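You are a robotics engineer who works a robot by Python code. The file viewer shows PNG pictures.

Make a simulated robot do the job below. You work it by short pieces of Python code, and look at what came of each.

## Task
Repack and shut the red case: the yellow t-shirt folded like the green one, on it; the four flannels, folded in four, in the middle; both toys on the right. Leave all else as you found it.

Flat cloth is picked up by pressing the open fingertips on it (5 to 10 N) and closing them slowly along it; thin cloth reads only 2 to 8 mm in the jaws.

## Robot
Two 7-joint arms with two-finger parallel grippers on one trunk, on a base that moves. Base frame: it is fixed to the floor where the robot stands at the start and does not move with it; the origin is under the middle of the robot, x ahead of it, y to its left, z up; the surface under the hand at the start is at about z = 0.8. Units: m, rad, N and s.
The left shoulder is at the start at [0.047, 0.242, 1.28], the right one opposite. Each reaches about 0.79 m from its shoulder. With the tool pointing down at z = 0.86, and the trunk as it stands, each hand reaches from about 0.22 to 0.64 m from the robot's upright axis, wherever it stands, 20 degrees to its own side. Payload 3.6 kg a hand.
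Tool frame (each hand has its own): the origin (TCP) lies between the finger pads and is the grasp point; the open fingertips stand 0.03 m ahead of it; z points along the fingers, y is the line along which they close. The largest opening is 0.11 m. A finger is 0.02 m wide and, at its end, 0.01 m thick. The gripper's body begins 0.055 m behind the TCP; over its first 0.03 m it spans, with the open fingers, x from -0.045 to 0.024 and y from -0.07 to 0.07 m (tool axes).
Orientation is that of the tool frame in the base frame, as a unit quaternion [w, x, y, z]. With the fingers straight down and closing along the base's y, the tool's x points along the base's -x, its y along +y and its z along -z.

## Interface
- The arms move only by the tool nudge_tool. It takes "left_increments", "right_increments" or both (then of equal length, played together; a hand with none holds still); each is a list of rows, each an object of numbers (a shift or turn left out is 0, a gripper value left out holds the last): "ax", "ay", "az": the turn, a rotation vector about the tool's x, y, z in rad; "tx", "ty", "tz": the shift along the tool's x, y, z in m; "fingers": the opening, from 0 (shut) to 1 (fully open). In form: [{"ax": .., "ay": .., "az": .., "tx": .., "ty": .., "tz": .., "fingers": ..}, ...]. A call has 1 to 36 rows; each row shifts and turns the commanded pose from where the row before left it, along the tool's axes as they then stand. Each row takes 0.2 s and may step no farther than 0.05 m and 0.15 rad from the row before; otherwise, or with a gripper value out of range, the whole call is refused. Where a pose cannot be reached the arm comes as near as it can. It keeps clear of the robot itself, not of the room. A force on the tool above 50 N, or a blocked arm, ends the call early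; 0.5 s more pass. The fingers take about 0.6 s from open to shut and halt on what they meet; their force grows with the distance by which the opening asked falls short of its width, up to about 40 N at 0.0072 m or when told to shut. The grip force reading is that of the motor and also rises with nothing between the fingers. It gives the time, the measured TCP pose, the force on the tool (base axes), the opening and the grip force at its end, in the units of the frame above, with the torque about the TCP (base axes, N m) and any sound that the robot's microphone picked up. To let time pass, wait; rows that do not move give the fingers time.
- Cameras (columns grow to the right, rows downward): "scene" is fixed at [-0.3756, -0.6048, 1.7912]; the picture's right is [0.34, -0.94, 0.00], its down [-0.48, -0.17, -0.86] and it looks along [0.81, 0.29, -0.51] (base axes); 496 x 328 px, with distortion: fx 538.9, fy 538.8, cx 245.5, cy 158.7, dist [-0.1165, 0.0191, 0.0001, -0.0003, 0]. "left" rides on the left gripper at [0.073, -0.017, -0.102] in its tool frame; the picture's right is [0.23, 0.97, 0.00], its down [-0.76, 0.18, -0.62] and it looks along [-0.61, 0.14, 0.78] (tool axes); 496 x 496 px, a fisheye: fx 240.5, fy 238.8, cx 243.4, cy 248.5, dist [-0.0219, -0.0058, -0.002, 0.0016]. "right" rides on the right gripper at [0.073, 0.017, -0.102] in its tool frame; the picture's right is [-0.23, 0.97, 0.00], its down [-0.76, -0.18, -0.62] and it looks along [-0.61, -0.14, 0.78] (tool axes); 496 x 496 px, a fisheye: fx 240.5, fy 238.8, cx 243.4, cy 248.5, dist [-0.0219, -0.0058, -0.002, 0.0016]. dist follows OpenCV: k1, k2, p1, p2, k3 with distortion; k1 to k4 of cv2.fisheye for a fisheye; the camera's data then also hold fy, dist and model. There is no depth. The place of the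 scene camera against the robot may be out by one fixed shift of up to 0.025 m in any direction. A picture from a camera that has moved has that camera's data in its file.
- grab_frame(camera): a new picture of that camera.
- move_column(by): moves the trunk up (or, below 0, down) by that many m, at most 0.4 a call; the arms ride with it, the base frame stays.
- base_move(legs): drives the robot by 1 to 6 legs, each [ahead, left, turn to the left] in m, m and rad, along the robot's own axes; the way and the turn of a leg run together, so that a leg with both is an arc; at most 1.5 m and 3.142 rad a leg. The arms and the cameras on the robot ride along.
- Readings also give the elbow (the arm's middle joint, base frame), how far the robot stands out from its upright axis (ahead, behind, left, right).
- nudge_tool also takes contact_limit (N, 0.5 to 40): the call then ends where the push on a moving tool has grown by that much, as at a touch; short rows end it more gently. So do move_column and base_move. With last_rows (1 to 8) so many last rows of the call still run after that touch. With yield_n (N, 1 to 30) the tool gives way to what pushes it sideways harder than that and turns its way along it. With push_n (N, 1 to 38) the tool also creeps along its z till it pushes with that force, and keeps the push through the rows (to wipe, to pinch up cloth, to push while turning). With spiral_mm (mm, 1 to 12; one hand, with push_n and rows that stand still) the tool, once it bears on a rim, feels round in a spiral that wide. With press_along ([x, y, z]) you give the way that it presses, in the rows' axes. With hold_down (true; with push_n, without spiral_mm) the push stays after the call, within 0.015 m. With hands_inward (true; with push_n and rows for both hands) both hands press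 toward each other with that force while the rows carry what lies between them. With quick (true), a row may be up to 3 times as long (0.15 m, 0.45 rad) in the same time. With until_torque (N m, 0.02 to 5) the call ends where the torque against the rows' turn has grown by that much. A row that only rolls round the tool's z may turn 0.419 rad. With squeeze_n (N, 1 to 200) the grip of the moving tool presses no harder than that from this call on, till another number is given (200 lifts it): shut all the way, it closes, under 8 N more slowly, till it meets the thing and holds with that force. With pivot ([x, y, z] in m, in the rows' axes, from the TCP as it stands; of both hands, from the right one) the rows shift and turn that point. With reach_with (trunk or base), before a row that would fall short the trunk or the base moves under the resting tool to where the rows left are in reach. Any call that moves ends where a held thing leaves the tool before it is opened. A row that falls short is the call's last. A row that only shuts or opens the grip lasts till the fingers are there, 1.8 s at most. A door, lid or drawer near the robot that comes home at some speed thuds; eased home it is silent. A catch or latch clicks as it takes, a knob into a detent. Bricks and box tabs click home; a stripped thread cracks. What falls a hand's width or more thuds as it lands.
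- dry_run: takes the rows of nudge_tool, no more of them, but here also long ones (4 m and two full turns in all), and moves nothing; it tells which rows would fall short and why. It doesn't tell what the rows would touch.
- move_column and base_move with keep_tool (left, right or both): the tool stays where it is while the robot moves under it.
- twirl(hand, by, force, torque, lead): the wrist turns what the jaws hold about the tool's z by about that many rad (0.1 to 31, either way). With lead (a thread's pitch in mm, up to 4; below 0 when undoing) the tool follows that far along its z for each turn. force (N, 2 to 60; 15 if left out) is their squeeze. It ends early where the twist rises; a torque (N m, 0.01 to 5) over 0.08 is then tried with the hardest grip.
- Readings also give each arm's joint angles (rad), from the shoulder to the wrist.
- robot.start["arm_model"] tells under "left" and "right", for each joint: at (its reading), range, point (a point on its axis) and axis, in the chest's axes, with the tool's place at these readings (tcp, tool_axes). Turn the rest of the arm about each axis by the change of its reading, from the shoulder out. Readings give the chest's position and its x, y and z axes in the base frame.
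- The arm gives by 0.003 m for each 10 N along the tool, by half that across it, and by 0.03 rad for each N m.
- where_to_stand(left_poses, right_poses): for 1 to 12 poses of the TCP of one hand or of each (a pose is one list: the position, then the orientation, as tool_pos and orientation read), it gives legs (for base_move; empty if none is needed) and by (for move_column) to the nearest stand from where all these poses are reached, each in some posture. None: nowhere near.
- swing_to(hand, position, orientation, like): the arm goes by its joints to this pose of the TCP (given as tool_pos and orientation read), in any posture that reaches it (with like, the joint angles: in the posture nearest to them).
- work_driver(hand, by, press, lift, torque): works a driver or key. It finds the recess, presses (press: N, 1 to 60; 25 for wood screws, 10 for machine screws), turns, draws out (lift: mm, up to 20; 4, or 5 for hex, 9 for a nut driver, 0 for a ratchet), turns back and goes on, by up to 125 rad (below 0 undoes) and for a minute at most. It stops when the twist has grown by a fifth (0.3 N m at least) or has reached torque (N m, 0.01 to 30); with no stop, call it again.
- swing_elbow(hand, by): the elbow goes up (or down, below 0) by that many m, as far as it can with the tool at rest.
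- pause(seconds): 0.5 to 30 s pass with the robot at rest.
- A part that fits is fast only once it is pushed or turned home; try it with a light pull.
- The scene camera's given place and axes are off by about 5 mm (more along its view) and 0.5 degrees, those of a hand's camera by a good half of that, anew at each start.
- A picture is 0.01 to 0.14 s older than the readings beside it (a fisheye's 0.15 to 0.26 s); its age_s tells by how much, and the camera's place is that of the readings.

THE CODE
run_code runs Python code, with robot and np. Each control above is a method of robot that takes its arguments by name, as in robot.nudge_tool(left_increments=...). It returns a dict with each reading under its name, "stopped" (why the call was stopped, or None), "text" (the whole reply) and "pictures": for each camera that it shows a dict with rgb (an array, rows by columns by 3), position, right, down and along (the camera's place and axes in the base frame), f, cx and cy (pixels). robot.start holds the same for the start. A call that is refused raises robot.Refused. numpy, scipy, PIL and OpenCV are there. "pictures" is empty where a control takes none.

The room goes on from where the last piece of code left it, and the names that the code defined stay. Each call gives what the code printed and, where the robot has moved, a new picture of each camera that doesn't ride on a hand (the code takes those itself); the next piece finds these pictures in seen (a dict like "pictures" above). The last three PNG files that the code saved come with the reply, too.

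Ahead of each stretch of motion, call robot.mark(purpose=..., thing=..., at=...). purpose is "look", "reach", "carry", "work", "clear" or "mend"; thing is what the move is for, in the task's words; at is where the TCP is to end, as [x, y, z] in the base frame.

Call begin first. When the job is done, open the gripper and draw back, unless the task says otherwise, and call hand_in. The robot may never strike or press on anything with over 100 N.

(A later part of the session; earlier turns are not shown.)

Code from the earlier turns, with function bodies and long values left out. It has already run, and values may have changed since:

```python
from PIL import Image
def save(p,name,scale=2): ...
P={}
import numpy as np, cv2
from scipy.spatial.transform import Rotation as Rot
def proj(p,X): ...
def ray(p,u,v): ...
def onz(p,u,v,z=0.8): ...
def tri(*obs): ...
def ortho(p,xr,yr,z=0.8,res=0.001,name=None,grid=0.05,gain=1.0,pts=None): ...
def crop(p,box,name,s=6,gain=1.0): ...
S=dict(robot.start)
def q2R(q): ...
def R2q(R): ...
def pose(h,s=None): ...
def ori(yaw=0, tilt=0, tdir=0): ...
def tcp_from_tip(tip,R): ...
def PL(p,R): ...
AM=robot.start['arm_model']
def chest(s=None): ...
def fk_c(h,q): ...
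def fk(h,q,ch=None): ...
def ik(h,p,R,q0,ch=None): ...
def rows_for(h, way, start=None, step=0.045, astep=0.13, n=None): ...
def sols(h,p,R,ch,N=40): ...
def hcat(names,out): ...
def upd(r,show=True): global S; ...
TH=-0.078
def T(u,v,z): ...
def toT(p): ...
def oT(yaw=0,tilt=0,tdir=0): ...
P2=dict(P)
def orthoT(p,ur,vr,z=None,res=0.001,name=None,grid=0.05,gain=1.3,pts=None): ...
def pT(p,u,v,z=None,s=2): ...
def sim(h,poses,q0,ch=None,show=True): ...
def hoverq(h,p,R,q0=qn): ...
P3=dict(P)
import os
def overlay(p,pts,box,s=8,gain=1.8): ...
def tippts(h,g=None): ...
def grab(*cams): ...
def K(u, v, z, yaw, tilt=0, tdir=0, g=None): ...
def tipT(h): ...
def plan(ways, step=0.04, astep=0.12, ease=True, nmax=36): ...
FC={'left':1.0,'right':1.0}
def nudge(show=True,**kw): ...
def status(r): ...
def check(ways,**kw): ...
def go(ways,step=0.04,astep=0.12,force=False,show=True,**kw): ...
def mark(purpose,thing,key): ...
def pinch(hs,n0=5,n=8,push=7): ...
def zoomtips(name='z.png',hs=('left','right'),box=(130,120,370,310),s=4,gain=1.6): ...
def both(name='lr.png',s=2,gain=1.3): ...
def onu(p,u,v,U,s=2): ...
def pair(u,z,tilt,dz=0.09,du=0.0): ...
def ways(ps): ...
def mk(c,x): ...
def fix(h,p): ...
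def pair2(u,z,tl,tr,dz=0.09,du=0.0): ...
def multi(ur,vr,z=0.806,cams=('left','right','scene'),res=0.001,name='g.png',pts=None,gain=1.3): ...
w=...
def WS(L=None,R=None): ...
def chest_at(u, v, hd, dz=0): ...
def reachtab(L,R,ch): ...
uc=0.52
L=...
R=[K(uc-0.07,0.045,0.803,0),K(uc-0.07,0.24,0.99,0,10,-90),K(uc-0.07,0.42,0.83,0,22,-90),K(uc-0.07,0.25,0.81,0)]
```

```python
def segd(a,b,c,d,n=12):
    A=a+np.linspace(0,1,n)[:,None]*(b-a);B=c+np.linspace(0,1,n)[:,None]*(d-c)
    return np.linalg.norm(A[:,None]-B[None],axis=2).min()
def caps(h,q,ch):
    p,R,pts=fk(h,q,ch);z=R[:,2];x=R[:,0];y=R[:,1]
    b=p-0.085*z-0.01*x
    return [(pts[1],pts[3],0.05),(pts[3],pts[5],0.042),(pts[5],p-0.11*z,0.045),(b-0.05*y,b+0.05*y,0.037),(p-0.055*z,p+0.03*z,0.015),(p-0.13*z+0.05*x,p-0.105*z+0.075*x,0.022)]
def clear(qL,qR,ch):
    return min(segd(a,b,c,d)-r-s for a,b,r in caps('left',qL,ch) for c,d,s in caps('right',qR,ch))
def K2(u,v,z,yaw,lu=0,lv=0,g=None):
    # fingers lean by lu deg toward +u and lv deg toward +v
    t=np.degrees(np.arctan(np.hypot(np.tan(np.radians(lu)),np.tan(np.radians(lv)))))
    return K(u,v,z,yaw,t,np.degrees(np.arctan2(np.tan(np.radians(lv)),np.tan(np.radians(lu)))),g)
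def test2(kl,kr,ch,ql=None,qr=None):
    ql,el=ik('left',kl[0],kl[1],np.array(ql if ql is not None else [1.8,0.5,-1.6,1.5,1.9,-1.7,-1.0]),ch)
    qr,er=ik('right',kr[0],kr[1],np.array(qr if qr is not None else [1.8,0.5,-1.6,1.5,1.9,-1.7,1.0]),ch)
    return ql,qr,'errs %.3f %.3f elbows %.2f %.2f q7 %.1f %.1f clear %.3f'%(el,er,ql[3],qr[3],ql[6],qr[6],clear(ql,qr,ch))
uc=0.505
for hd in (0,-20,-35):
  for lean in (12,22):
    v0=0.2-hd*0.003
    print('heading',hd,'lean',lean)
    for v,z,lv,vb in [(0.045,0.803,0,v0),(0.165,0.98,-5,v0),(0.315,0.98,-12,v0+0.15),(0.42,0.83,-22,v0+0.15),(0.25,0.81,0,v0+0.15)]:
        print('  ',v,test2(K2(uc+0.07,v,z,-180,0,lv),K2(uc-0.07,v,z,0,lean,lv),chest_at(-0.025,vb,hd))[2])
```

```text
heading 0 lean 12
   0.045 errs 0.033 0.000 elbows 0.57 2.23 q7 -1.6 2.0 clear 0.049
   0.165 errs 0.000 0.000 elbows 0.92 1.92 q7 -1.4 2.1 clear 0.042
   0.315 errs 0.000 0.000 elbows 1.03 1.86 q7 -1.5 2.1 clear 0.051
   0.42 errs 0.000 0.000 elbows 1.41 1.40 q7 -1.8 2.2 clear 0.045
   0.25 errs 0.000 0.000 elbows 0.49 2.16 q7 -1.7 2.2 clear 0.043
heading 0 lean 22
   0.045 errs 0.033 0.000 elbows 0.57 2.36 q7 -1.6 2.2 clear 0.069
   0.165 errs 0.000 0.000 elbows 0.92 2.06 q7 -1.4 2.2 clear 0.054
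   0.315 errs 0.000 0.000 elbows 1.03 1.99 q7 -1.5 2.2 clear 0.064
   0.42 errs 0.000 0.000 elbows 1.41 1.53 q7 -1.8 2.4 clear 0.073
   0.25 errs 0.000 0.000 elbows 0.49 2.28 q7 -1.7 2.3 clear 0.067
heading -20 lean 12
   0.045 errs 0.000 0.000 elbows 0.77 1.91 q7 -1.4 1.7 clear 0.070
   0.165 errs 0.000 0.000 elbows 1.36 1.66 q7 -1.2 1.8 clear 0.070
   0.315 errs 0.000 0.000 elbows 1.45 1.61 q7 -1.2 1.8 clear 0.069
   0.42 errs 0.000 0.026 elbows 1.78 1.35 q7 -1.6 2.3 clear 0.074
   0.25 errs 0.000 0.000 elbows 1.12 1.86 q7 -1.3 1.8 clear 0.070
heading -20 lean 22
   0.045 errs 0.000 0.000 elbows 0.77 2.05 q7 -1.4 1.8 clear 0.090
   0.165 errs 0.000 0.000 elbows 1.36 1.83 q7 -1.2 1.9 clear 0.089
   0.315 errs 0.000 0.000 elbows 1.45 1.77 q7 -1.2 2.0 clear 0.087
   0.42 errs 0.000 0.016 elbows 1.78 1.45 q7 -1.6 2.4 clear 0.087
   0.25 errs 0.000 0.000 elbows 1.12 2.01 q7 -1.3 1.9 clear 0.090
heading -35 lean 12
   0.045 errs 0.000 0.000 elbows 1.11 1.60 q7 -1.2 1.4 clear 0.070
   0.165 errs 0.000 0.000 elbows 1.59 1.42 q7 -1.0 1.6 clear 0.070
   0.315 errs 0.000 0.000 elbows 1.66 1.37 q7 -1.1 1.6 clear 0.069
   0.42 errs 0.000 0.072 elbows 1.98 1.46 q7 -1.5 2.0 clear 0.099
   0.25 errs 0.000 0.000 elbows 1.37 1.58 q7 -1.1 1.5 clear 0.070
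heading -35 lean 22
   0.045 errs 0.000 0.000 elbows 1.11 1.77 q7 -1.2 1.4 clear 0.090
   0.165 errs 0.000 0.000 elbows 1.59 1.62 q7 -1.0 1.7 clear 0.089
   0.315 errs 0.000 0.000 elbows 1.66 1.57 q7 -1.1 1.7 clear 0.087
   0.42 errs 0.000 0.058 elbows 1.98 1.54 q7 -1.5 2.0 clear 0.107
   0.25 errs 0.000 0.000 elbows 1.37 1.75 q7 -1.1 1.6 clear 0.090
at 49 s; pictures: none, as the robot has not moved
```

```python
print(pT(P['left'],396,321,0.807),pT(P['right'],1535-992,293,0.805))
kL=K(0.413,0.319,0.807,-90,g=0.036);kR=K(0.497,0.032,0.806,90,g=0.032)
mark('reach','yellow t-shirt',kL)
go({'left':[K(0.416,0.32,0.84,-90,g=0.036),kL],'right':[K(0.499,0.032,0.84,90,g=0.032),kR]},step=0.025)
grab('left','right');zoomtips('z0.png')
def pinch(hs,n0=4,n=4,push=7):
    kw={}
    for h in hs:
        f0=FC[h];kw[h+'_increments']=[{}]*n0+[{'fingers':float(f0*(1-(i+1)/n))} for i in range(n)]+[{}]*2
    return nudge(push_n=push,**kw)
```

```text
[0.38387863 0.31718526 0.807     ] [0.47202076 0.02011034 0.805     ]
t 50.8 stopped: None
  left tip [0.413  0.3186 0.8073] F [0.2, -0.1, 0.3] gap 0.0342 0.1 q [1.58, 0.53, -1.44, 1.94, 2.05, -2.02, 0.48]
  right tip [0.4963 0.0322 0.8059] F [-0.2, -0.2, 0.1] gap 0.0312 0.0 q [1.6, 0.66, -1.41, 1.66, 2.04, -1.97, 0.05]
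  ["left joints allow a turn about the tool's z of: [3.84, -3.142]", "right joints allow a turn about the tool's z of: [3.142, -3.491]"]
at 51 s; pictures: scene, z0.png
```

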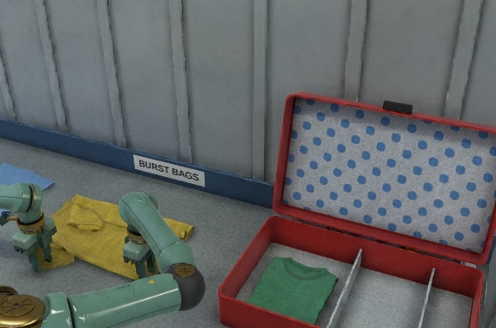

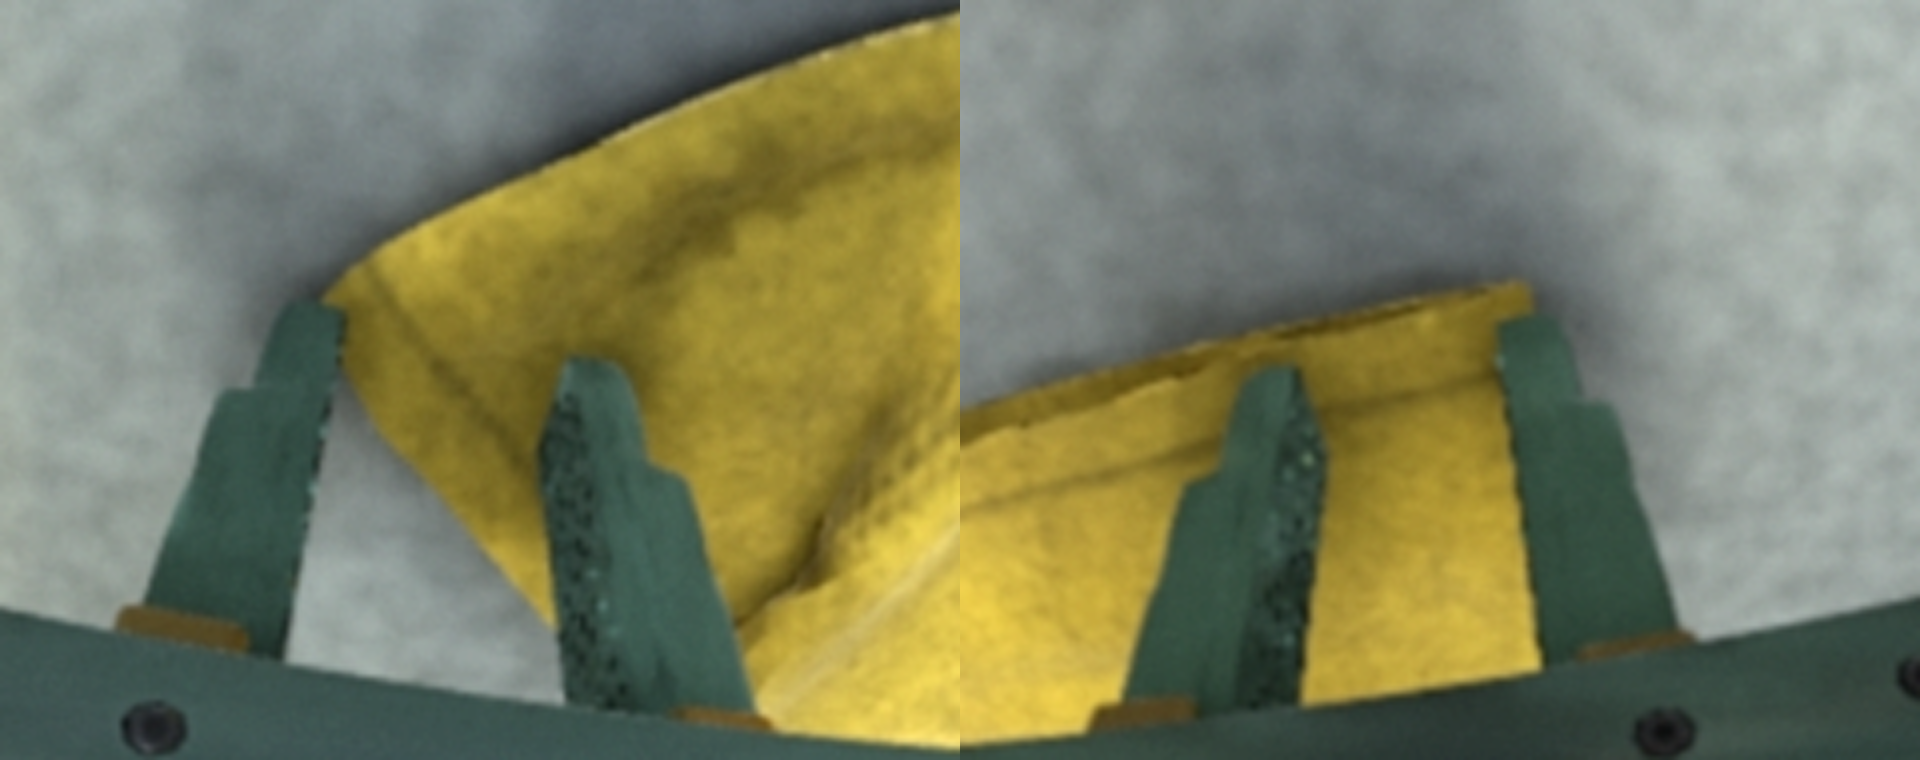

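```python
robot.mark(purpose='work',thing='yellow t-shirt',at=S['left_tool_pos'])
r=pinch(['left','right'])
grab('left','right');zoomtips()
```

```text
t 58.4 stopped: None
  left tip [0.4128 0.3185 0.805 ] F [-0.5, 1.0, 7.6] gap 0.0027 15.9 q [1.58, 0.53, -1.44, 1.93, 2.03, -2.01, 0.48]
  right tip [0.4961 0.032  0.8038] F [-0.5, -0.7, 6.9] gap 0.0033 31.8 q [1.6, 0.66, -1.41, 1.65, 2.04, -1.96, 0.04]
  ["left joints allow a turn about the tool's z of: [3.84, -3.142]", "right joints allow a turn about the tool's z of: [3.142, -3.491]"]
at 58 s; pictures: scene, z.png
```

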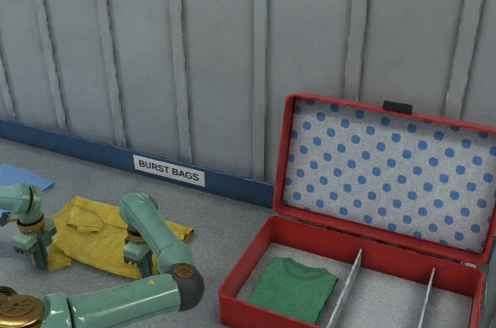

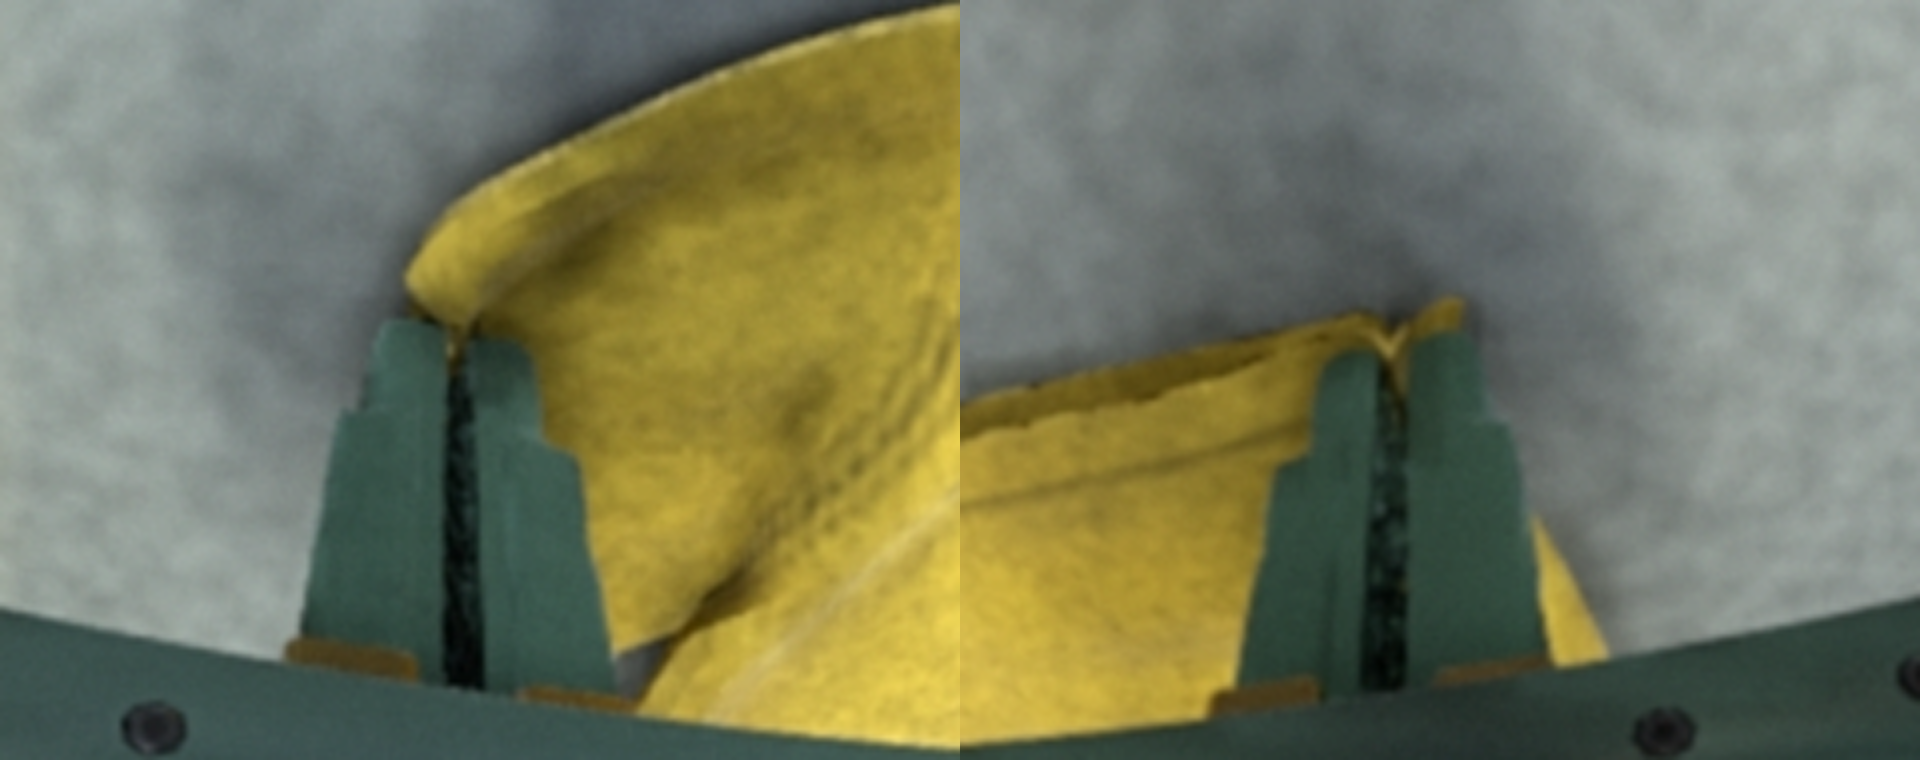

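```python
w={'left':[K(0.403,0.324,0.822,-90),K(0.345,0.338,0.835,-90,-4),K(0.278,0.34,0.85,-90,-8)],
   'right':[K(0.494,0.032,0.815,90),K(0.447,0.032,0.82,90,-3),K(0.388,0.032,0.826,90,-6)]}
mark('work','yellow t-shirt',w['left'][-1])
go(w,step=0.018)
grab('left','right','scene');both();multi((0.2,0.75),(-0.05,0.55),z=0.808)
```

```text
t 61.0 stopped: None
  left tip [0.2788 0.3406 0.847 ] F [0.4, -0.5, 0.1] gap 0.0024 15.8 q [1.72, 0.65, -1.5, 2.36, 2.29, -1.98, 0.79]
  right tip [0.3884 0.0324 0.823 ] F [0.0, 0.3, -0.1] gap 0.0033 31.5 q [1.67, 0.82, -1.49, 2.05, 2.2, -1.98, 0.31]
  ["left joints allow a turn about the tool's z of: [4.363, -3.142]", "right joints allow a turn about the tool's z of: [3.142, -3.84]"]
at 61 s; pictures: scene, lr.png, g.png
```

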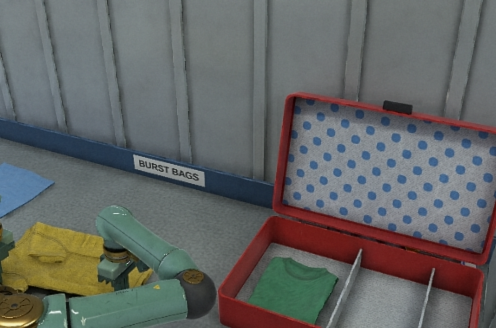

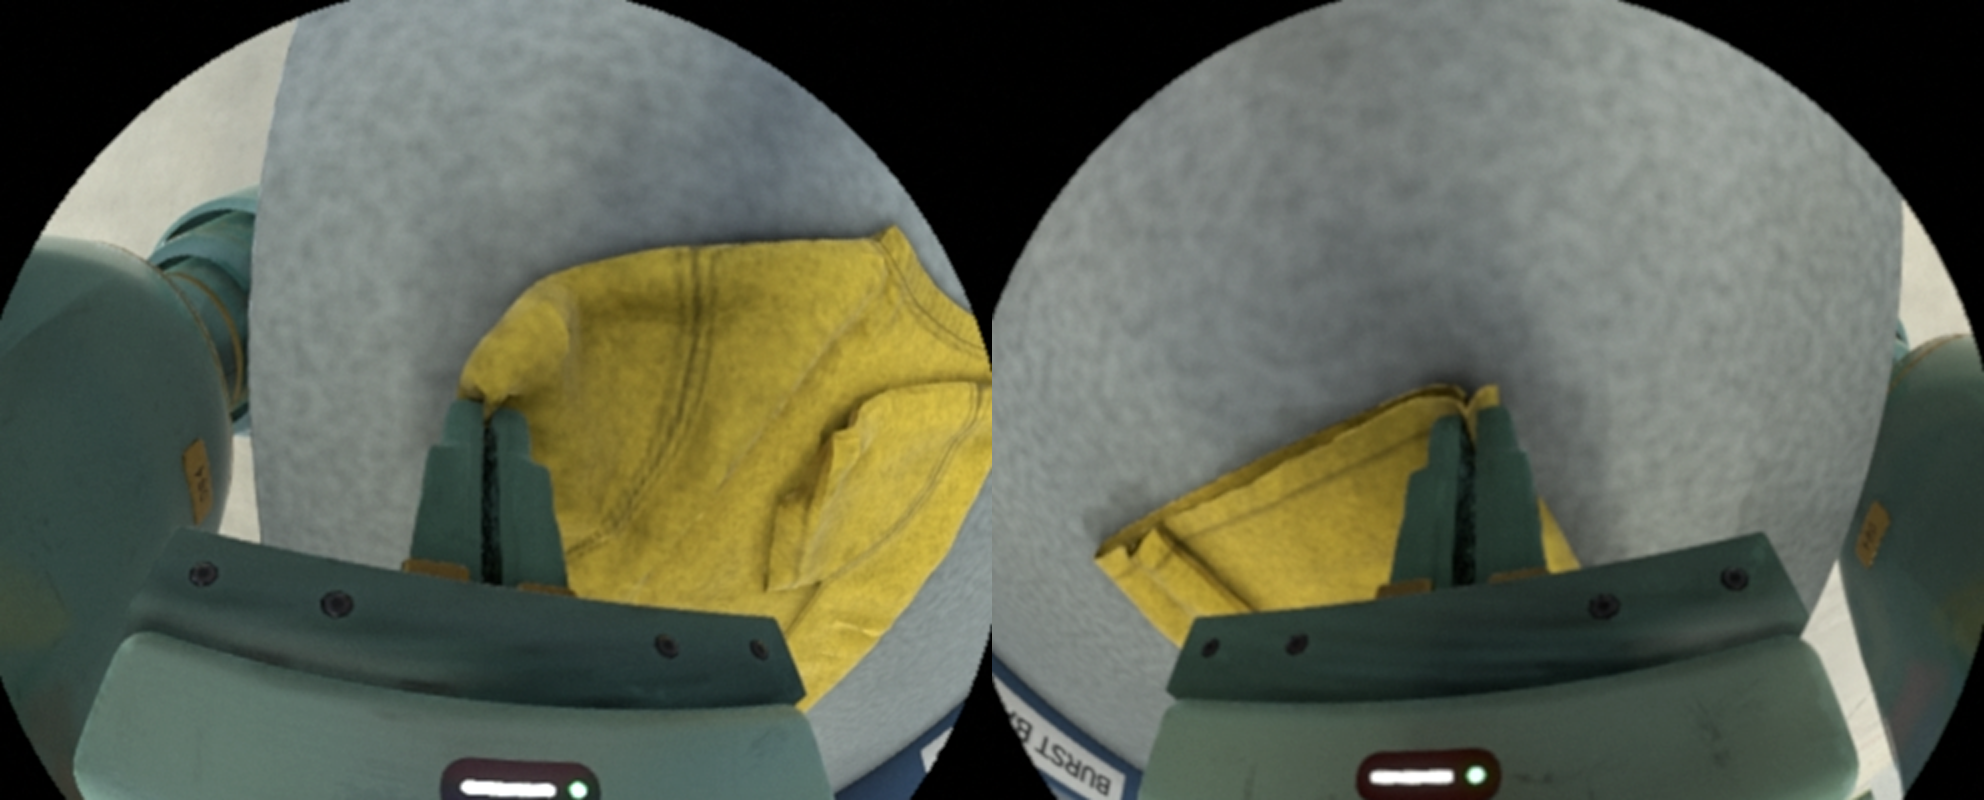

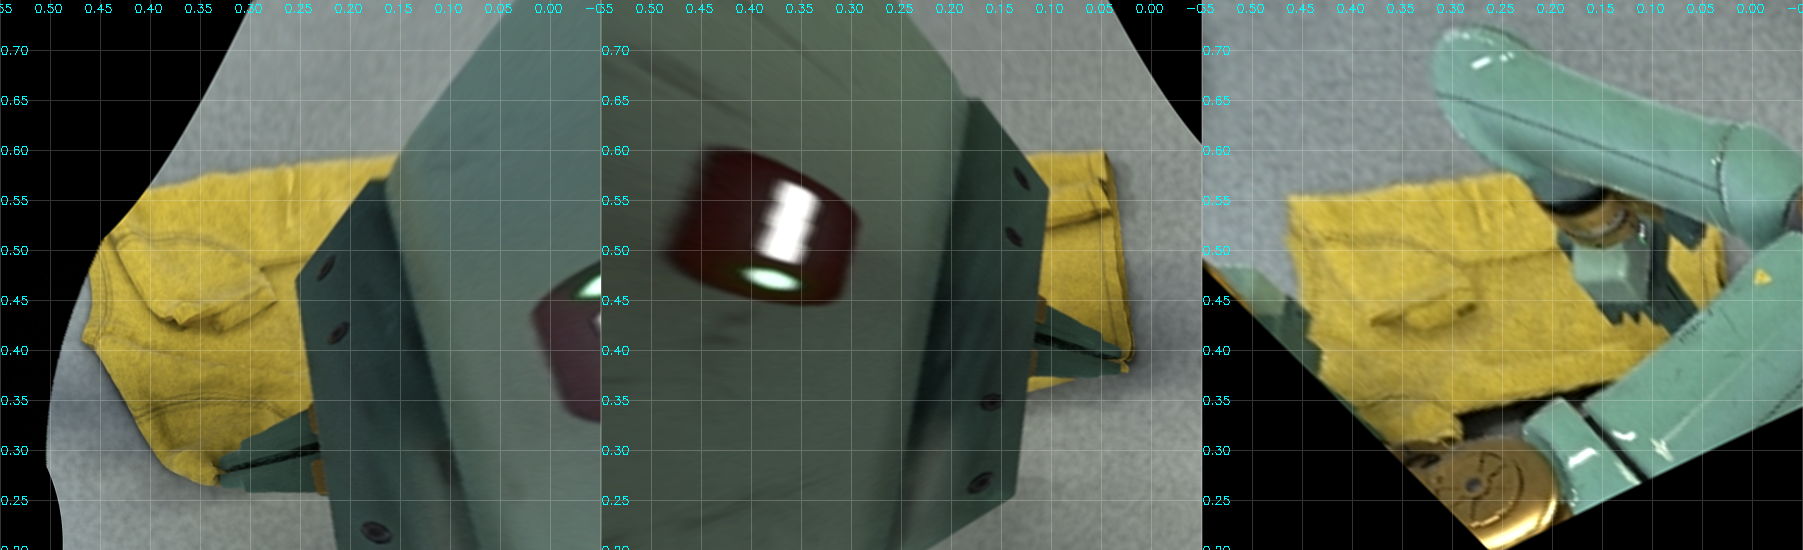

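```python
bb=np.array([0.994,0.111]);L0=np.array([0.279,0.341]);R0=np.array([0.388,0.032])
def kb(h,b,z,t):
    p=(L0+(b+0.286)*bb) if h=='left' else (R0+(b+0.212)*bb)
    k=K(p[0],p[1],z,(-90 if h=='left' else 90)+5,t,5);return (k[0],k[1],0.0)
w={'left':[kb('left',-0.258,0.895,-10),kb('left',-0.18,0.922,-16),kb('left',-0.092,0.893,-23),kb('left',-0.044,0.838,-28)],
   'right':[kb('right',-0.2,0.833,-10),kb('right',-0.178,0.84,-16),kb('right',-0.155,0.836,-23),kb('right',-0.138,0.824,-28)]}
mark('work','yellow t-shirt',w['left'][-1])
go(w,step=0.02)
grab('left','right','scene');both();multi((0.25,0.7),(-0.05,0.55),z=0.812)
```

```text
t 64.8 stopped: None
  left tip [0.5188 0.3668 0.8363] F [-0.3, -0.1, 0.2] gap 0.0024 15.3 q [1.73, 0.23, -1.52, 0.8, 2.74, -2.46, 0.08]
  right tip [0.4616 0.0399 0.8233] F [0.3, 0.2, 0.5] gap 0.0033 31.1 q [1.74, 0.47, -1.62, 1.26, 2.7, -2.31, 0.02]
  ["left joints allow a turn about the tool's z of: [3.316, -2.967]", "right joints allow a turn about the tool's z of: [3.316, -3.491]"]
at 65 s; pictures: scene, lr.png, g.png
```

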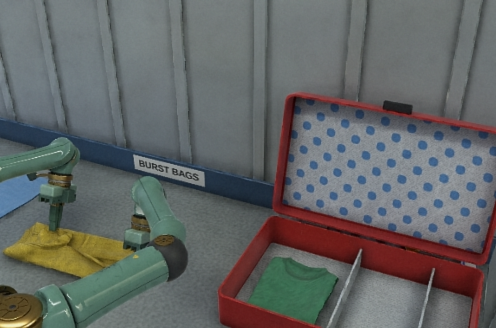

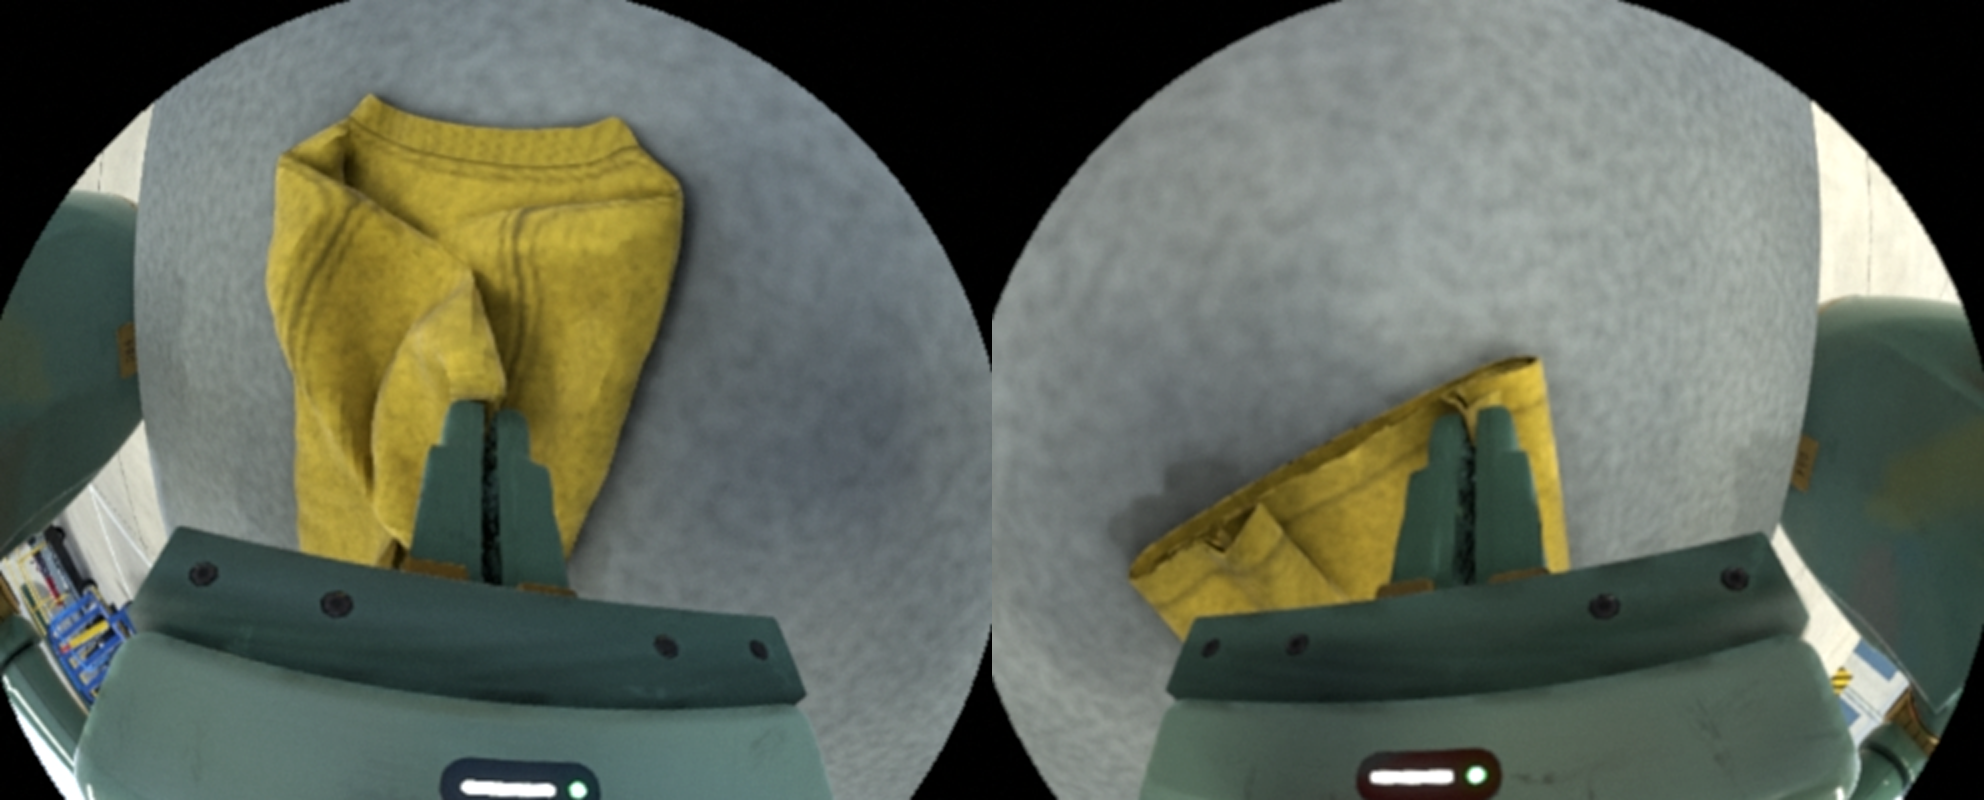

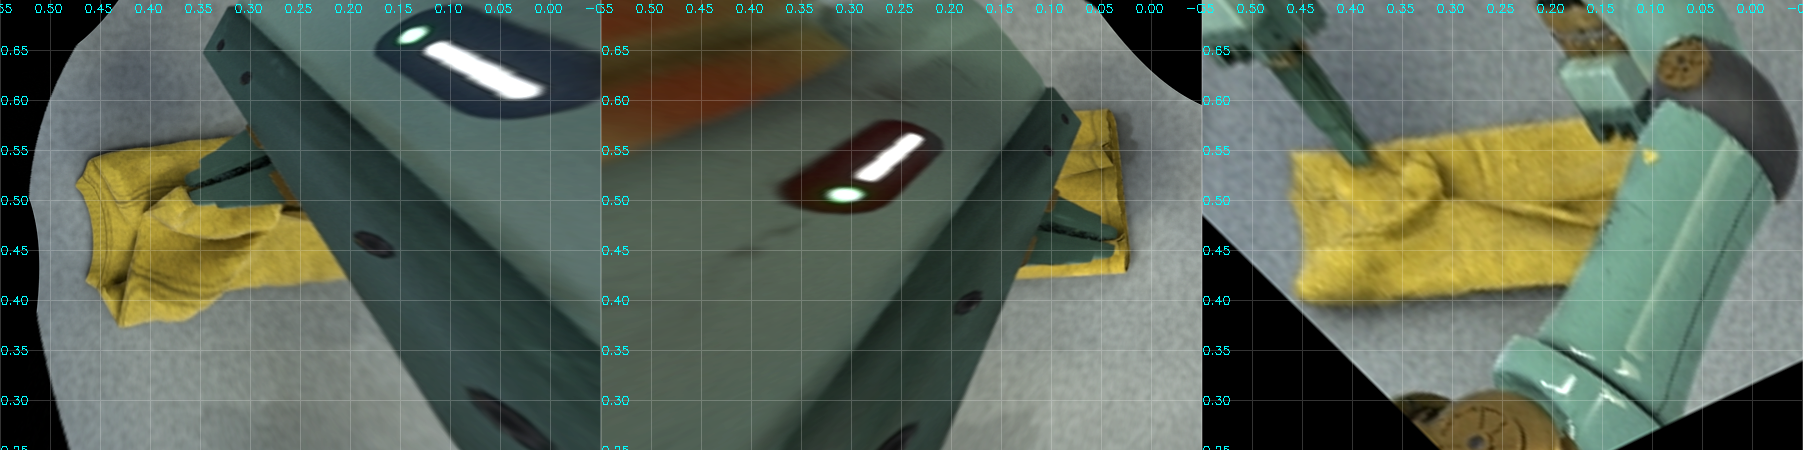

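```python
w={'left':[kb('left',-0.058,0.846,-28),kb('left',-0.074,0.838,-28)],
   'right':[kb('right',-0.149,0.827,-28),kb('right',-0.16,0.822,-28)]}
mark('work','yellow t-shirt',w['left'][-1])
go(w,step=0.012)
grab('left','right','scene');both();multi((0.25,0.7),(-0.05,0.55),z=0.812)
```

```text
t 66.1 stopped: None
  left tip [0.4898 0.3646 0.8389] F [-0.4, 0.0, 0.4] gap 0.0024 15.8 q [1.73, 0.34, -1.53, 1.06, 2.74, -2.39, 0.18]
  right tip [0.4398 0.0377 0.8227] F [0.3, 0.0, 0.5] gap 0.0033 31.1 q [1.74, 0.54, -1.62, 1.41, 2.67, -2.26, 0.06]
  ["left joints allow a turn about the tool's z of: [3.491, -2.967]", "right joints allow a turn about the tool's z of: [3.316, -3.491]"]
at 66 s; pictures: scene, lr.png, g.png
```

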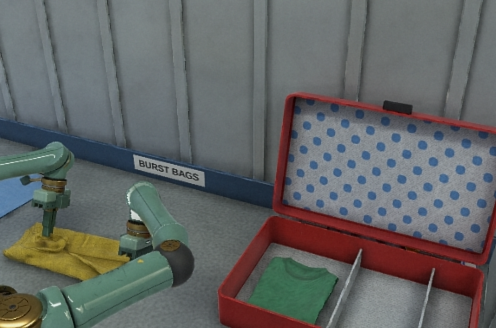

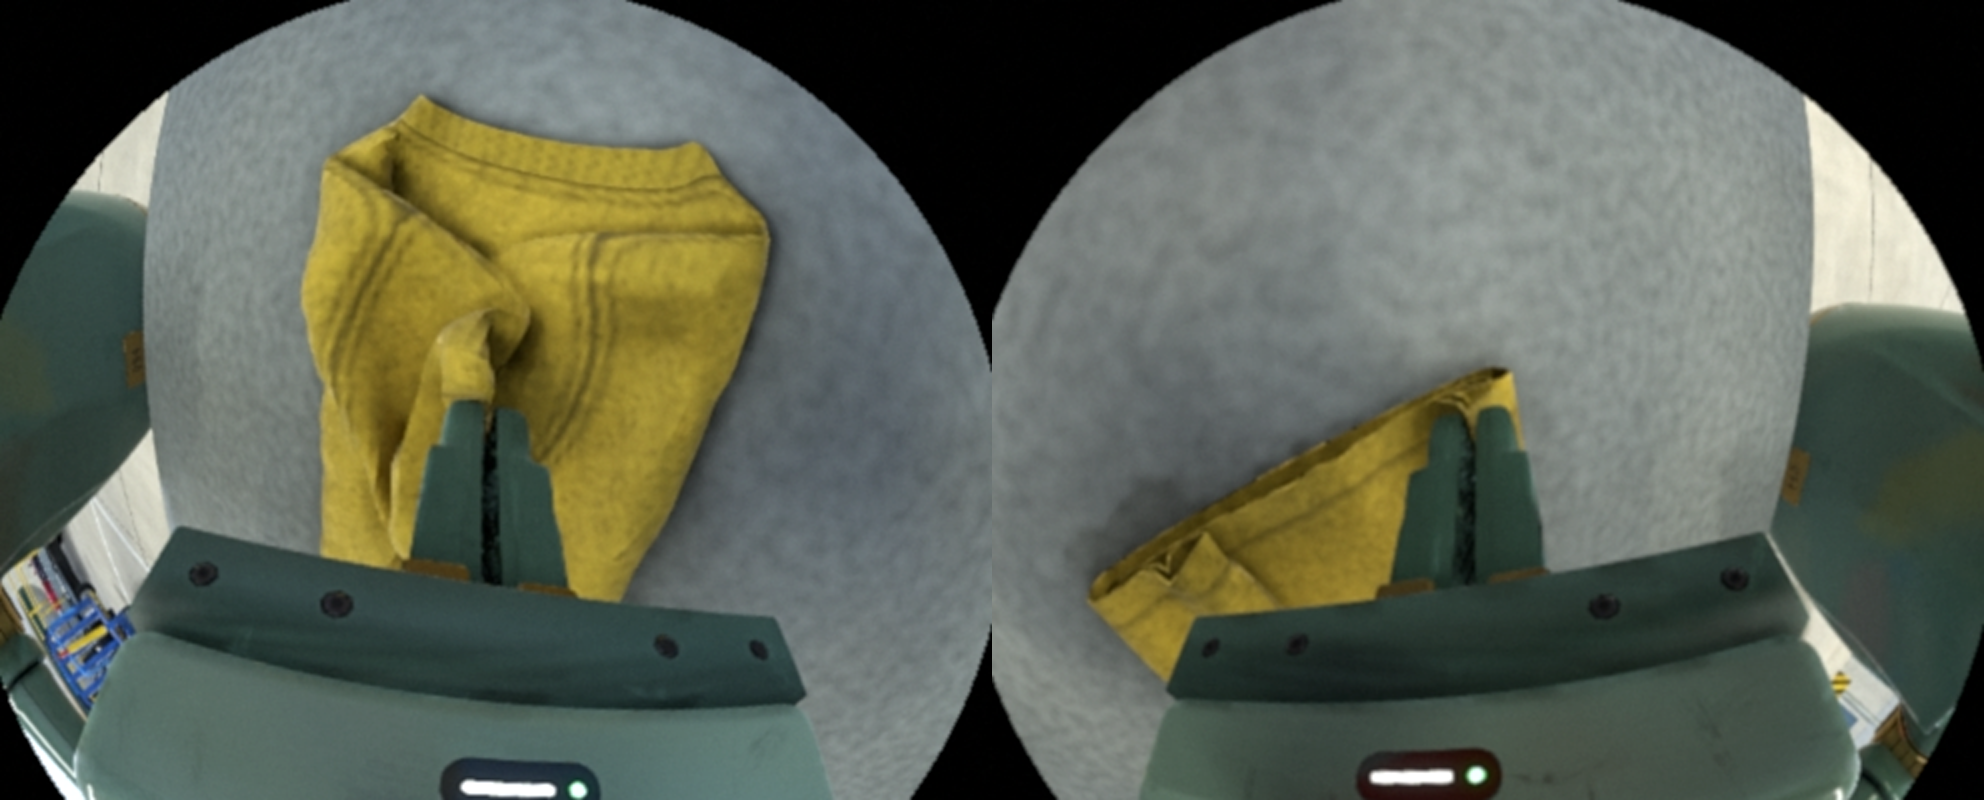

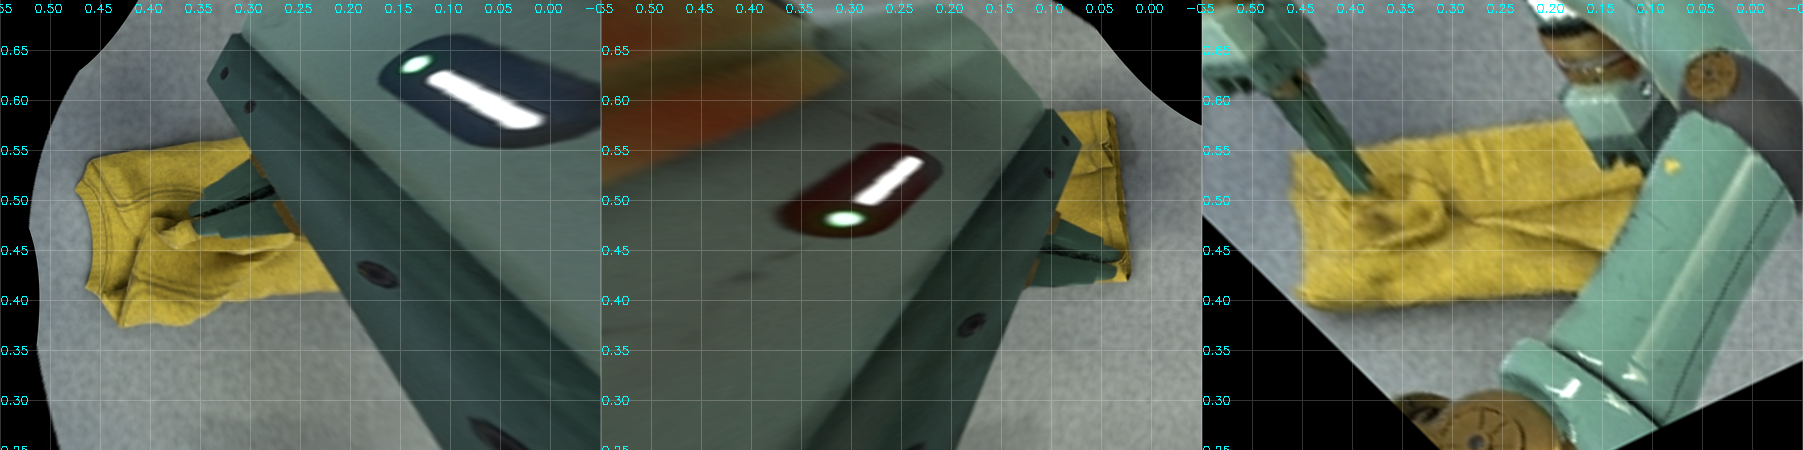

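```python
def kbg(h,b,z,t,g):
    k=kb(h,b,z,t);return (k[0],k[1],g/0.11)
go({'left':[kb('left',-0.052,0.832,-28)],'right':[kb('right',-0.155,0.819,-28)]},step=0.012,show=False)
mark('clear','yellow t-shirt',kb('left',-0.02,0.93,-5))
nudge(left_increments=[{'fingers':0.27}],right_increments=[{'fingers':0.22}],show=False)
w={'left':[kbg('left',-0.012,0.832,-26,0.03),kbg('left',-0.005,0.87,-16,0.035),K(0.55,0.33,0.95,-115,0,0,g=0.036)],
   'right':[kbg('right',-0.125,0.82,-26,0.025),kbg('right',-0.115,0.86,-16,0.035),K(0.44,0.04,0.95,65,5,0,g=0.036)]}
go(w,step=0.025)
grab('left','right','scene');both();multi((0.25,0.7),(-0.05,0.55),z=0.812)
```

```text
t 70.3 stopped: None
  left tip [0.5496 0.3287 0.9502] F [0.2, -0.1, 0.6] gap 0.0348 0.1 q [1.87, 0.32, -1.32, 1.25, 2.37, -2.33, -0.22]
  right tip [0.4395 0.0399 0.9491] F [0.1, -0.2, 0.1] gap 0.0354 0.1 q [2.06, 0.77, -1.55, 1.97, 2.38, -2.0, 0.73]
  ["left joints allow a turn about the tool's z of: [3.142, -3.84]", "right joints allow a turn about the tool's z of: [2.967, -4.363]"]
at 70 s; pictures: scene, lr.png, g.png
```

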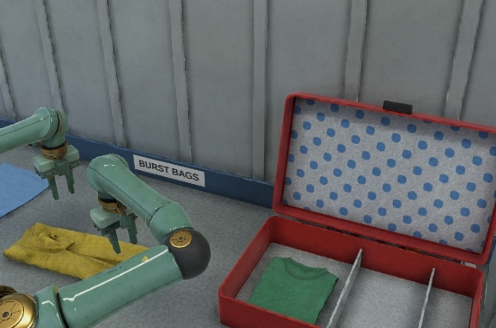

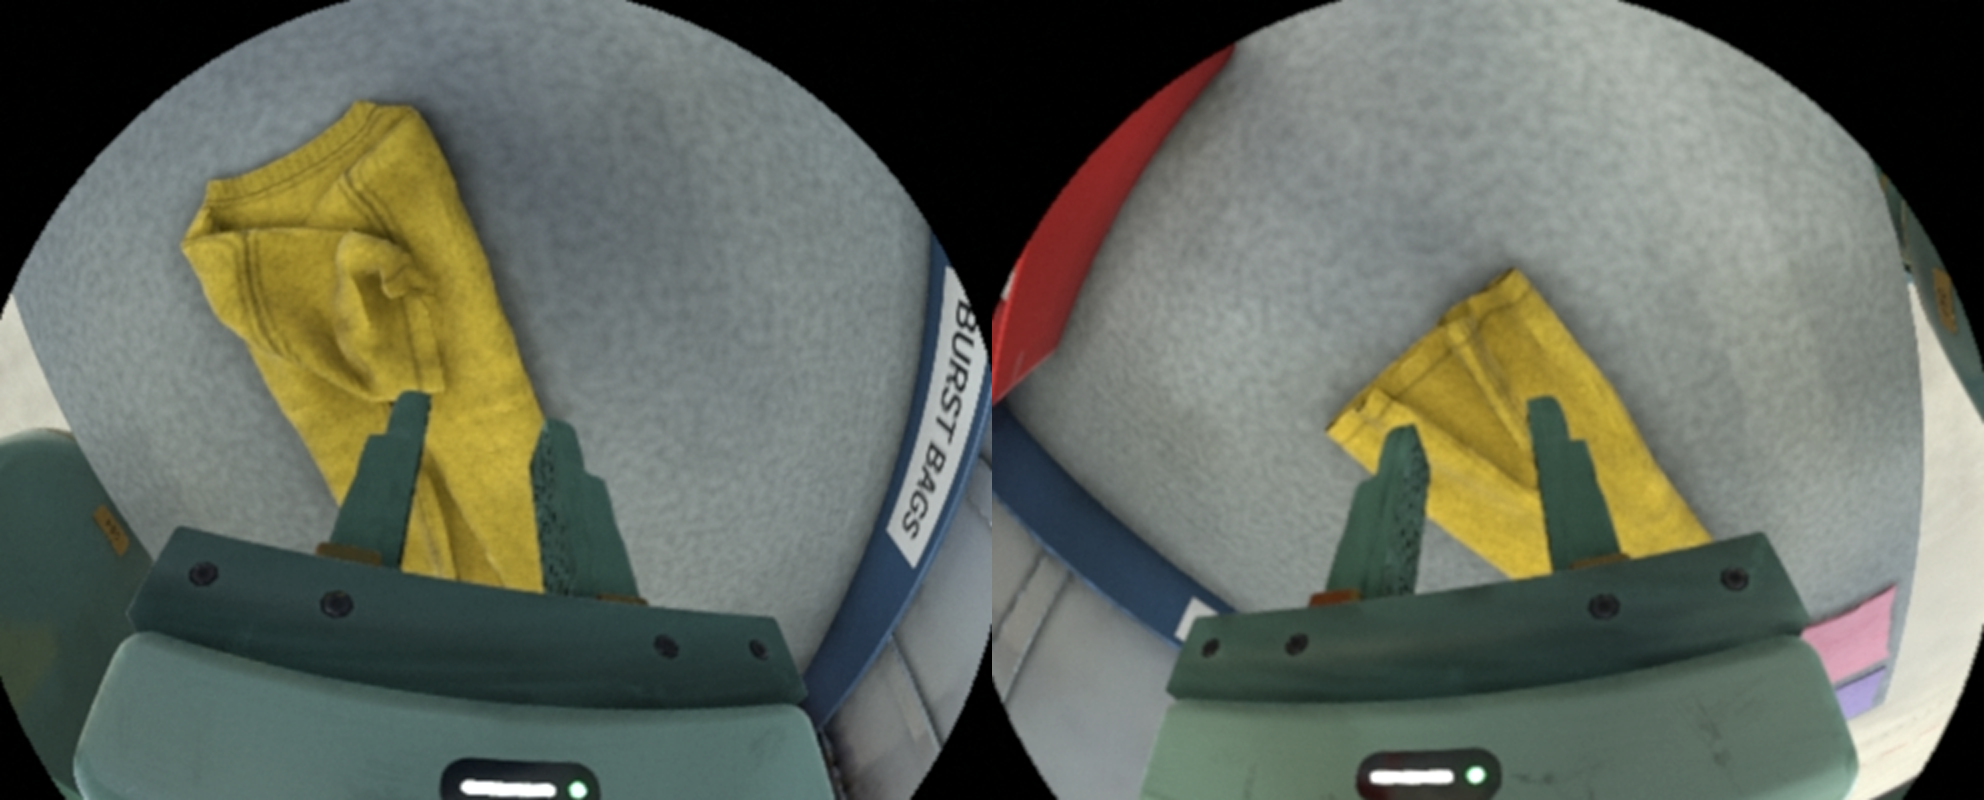

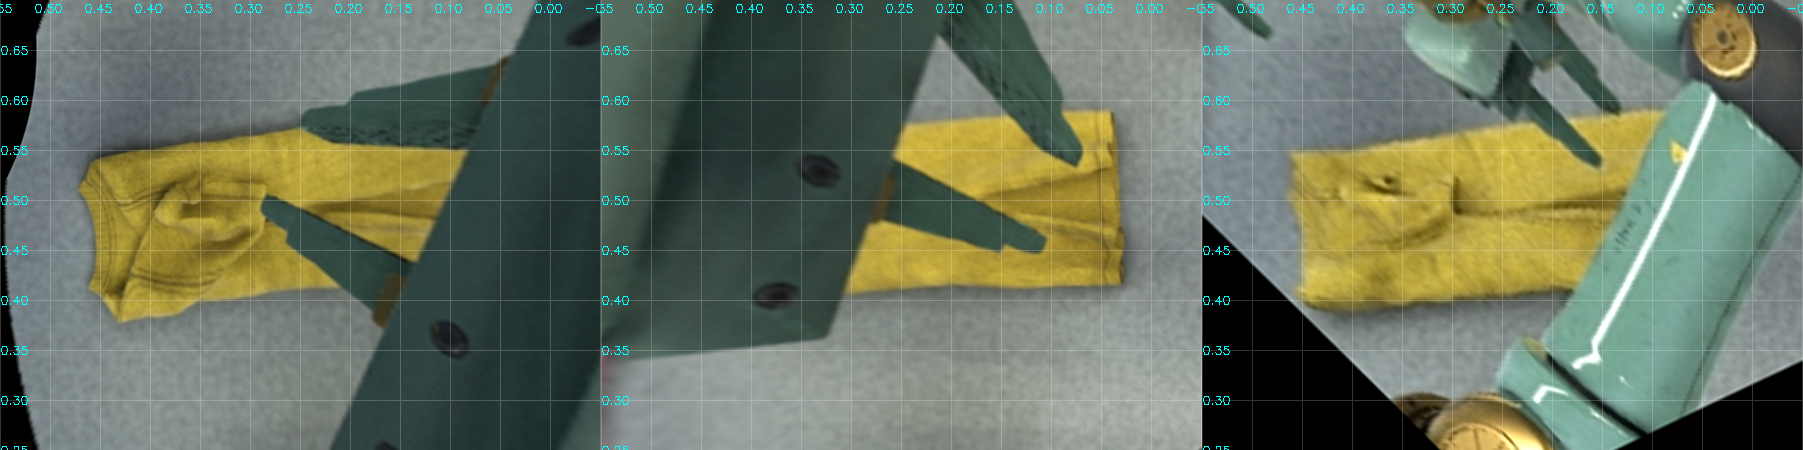

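```python
X,res=tri((P3['left'],158/2,478/2),(P3['right'],875/2,510/2),(P2['left'],610/2,77/2));print('plate',toT(X),np.round(res,3))
crop(P3['left'],(0,80,130,330),'a.png',4,1.8);crop(P3['right'],(380,100,496,350),'b.png',4,1.8);crop(P2['right'],(260,0,470,120),'c.png',4,1.8);hcat(['a.png','b.png','c.png'],'g.png')
for n in 'abc': os.remove(n+'.png')
for hd,vb in [(-10,0.19),(-15,0.22),(-18,0.24)]:
    print(hd)
    for v,z,lv,dv,du in [(0.06,0.803,0,0,0),(0.17,0.975,-5,0,-0.01),(0.33,0.975,-12,0.16,-0.025),(0.43,0.835,-22,0.16,-0.035),(0.27,0.81,0,0.16,-0.02)]:
        print('  ',v,test2(K2(0.574+du,v,z,-176,3,lv),K2(0.435+du,v-0.01,z,4,12,lv),chest_at(-0.04,vb+dv,hd))[2])
```

```text
plate [0.10083048 0.22191637 0.77529276] [0.001 0.002 0.003]
-10
   0.06 errs 0.000 0.000 elbows 0.85 1.97 q7 -1.4 1.8 clear 0.063
   0.17 errs 0.000 0.000 elbows 1.36 1.70 q7 -1.2 1.9 clear 0.063
   0.33 errs 0.000 0.000 elbows 1.50 1.68 q7 -1.2 1.9 clear 0.062
   0.43 errs 0.000 0.017 elbows 1.80 1.34 q7 -1.6 2.5 clear 0.064
   0.27 errs 0.000 0.000 elbows 1.23 1.97 q7 -1.3 2.0 clear 0.063
-15
   0.06 errs 0.000 0.000 elbows 0.90 1.91 q7 -1.3 1.7 clear 0.063
   0.17 errs 0.000 0.000 elbows 1.41 1.67 q7 -1.2 1.8 clear 0.063
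   0.33 errs 0.000 0.000 elbows 1.55 1.67 q7 -1.2 1.9 clear 0.062
   0.43 errs 0.000 0.020 elbows 1.87 1.38 q7 -1.5 2.4 clear 0.066
   0.27 errs 0.000 0.000 elbows 1.26 1.93 q7 -1.2 1.9 clear 0.063
-18
   0.06 errs 0.000 0.000 elbows 0.90 1.86 q7 -1.3 1.6 clear 0.063
   0.17 errs 0.000 0.000 elbows 1.43 1.66 q7 -1.1 1.8 clear 0.063
   0.33 errs 0.000 0.000 elbows 1.57 1.66 q7 -1.1 1.8 clear 0.062
   0.43 errs 0.000 0.020 elbows 1.91 1.40 q7 -1.5 2.3 clear 0.066
   0.27 errs 0.000 0.000 elbows 1.27 1.90 q7 -1.2 1.8 clear 0.063
at 70 s; pictures: g.png
```

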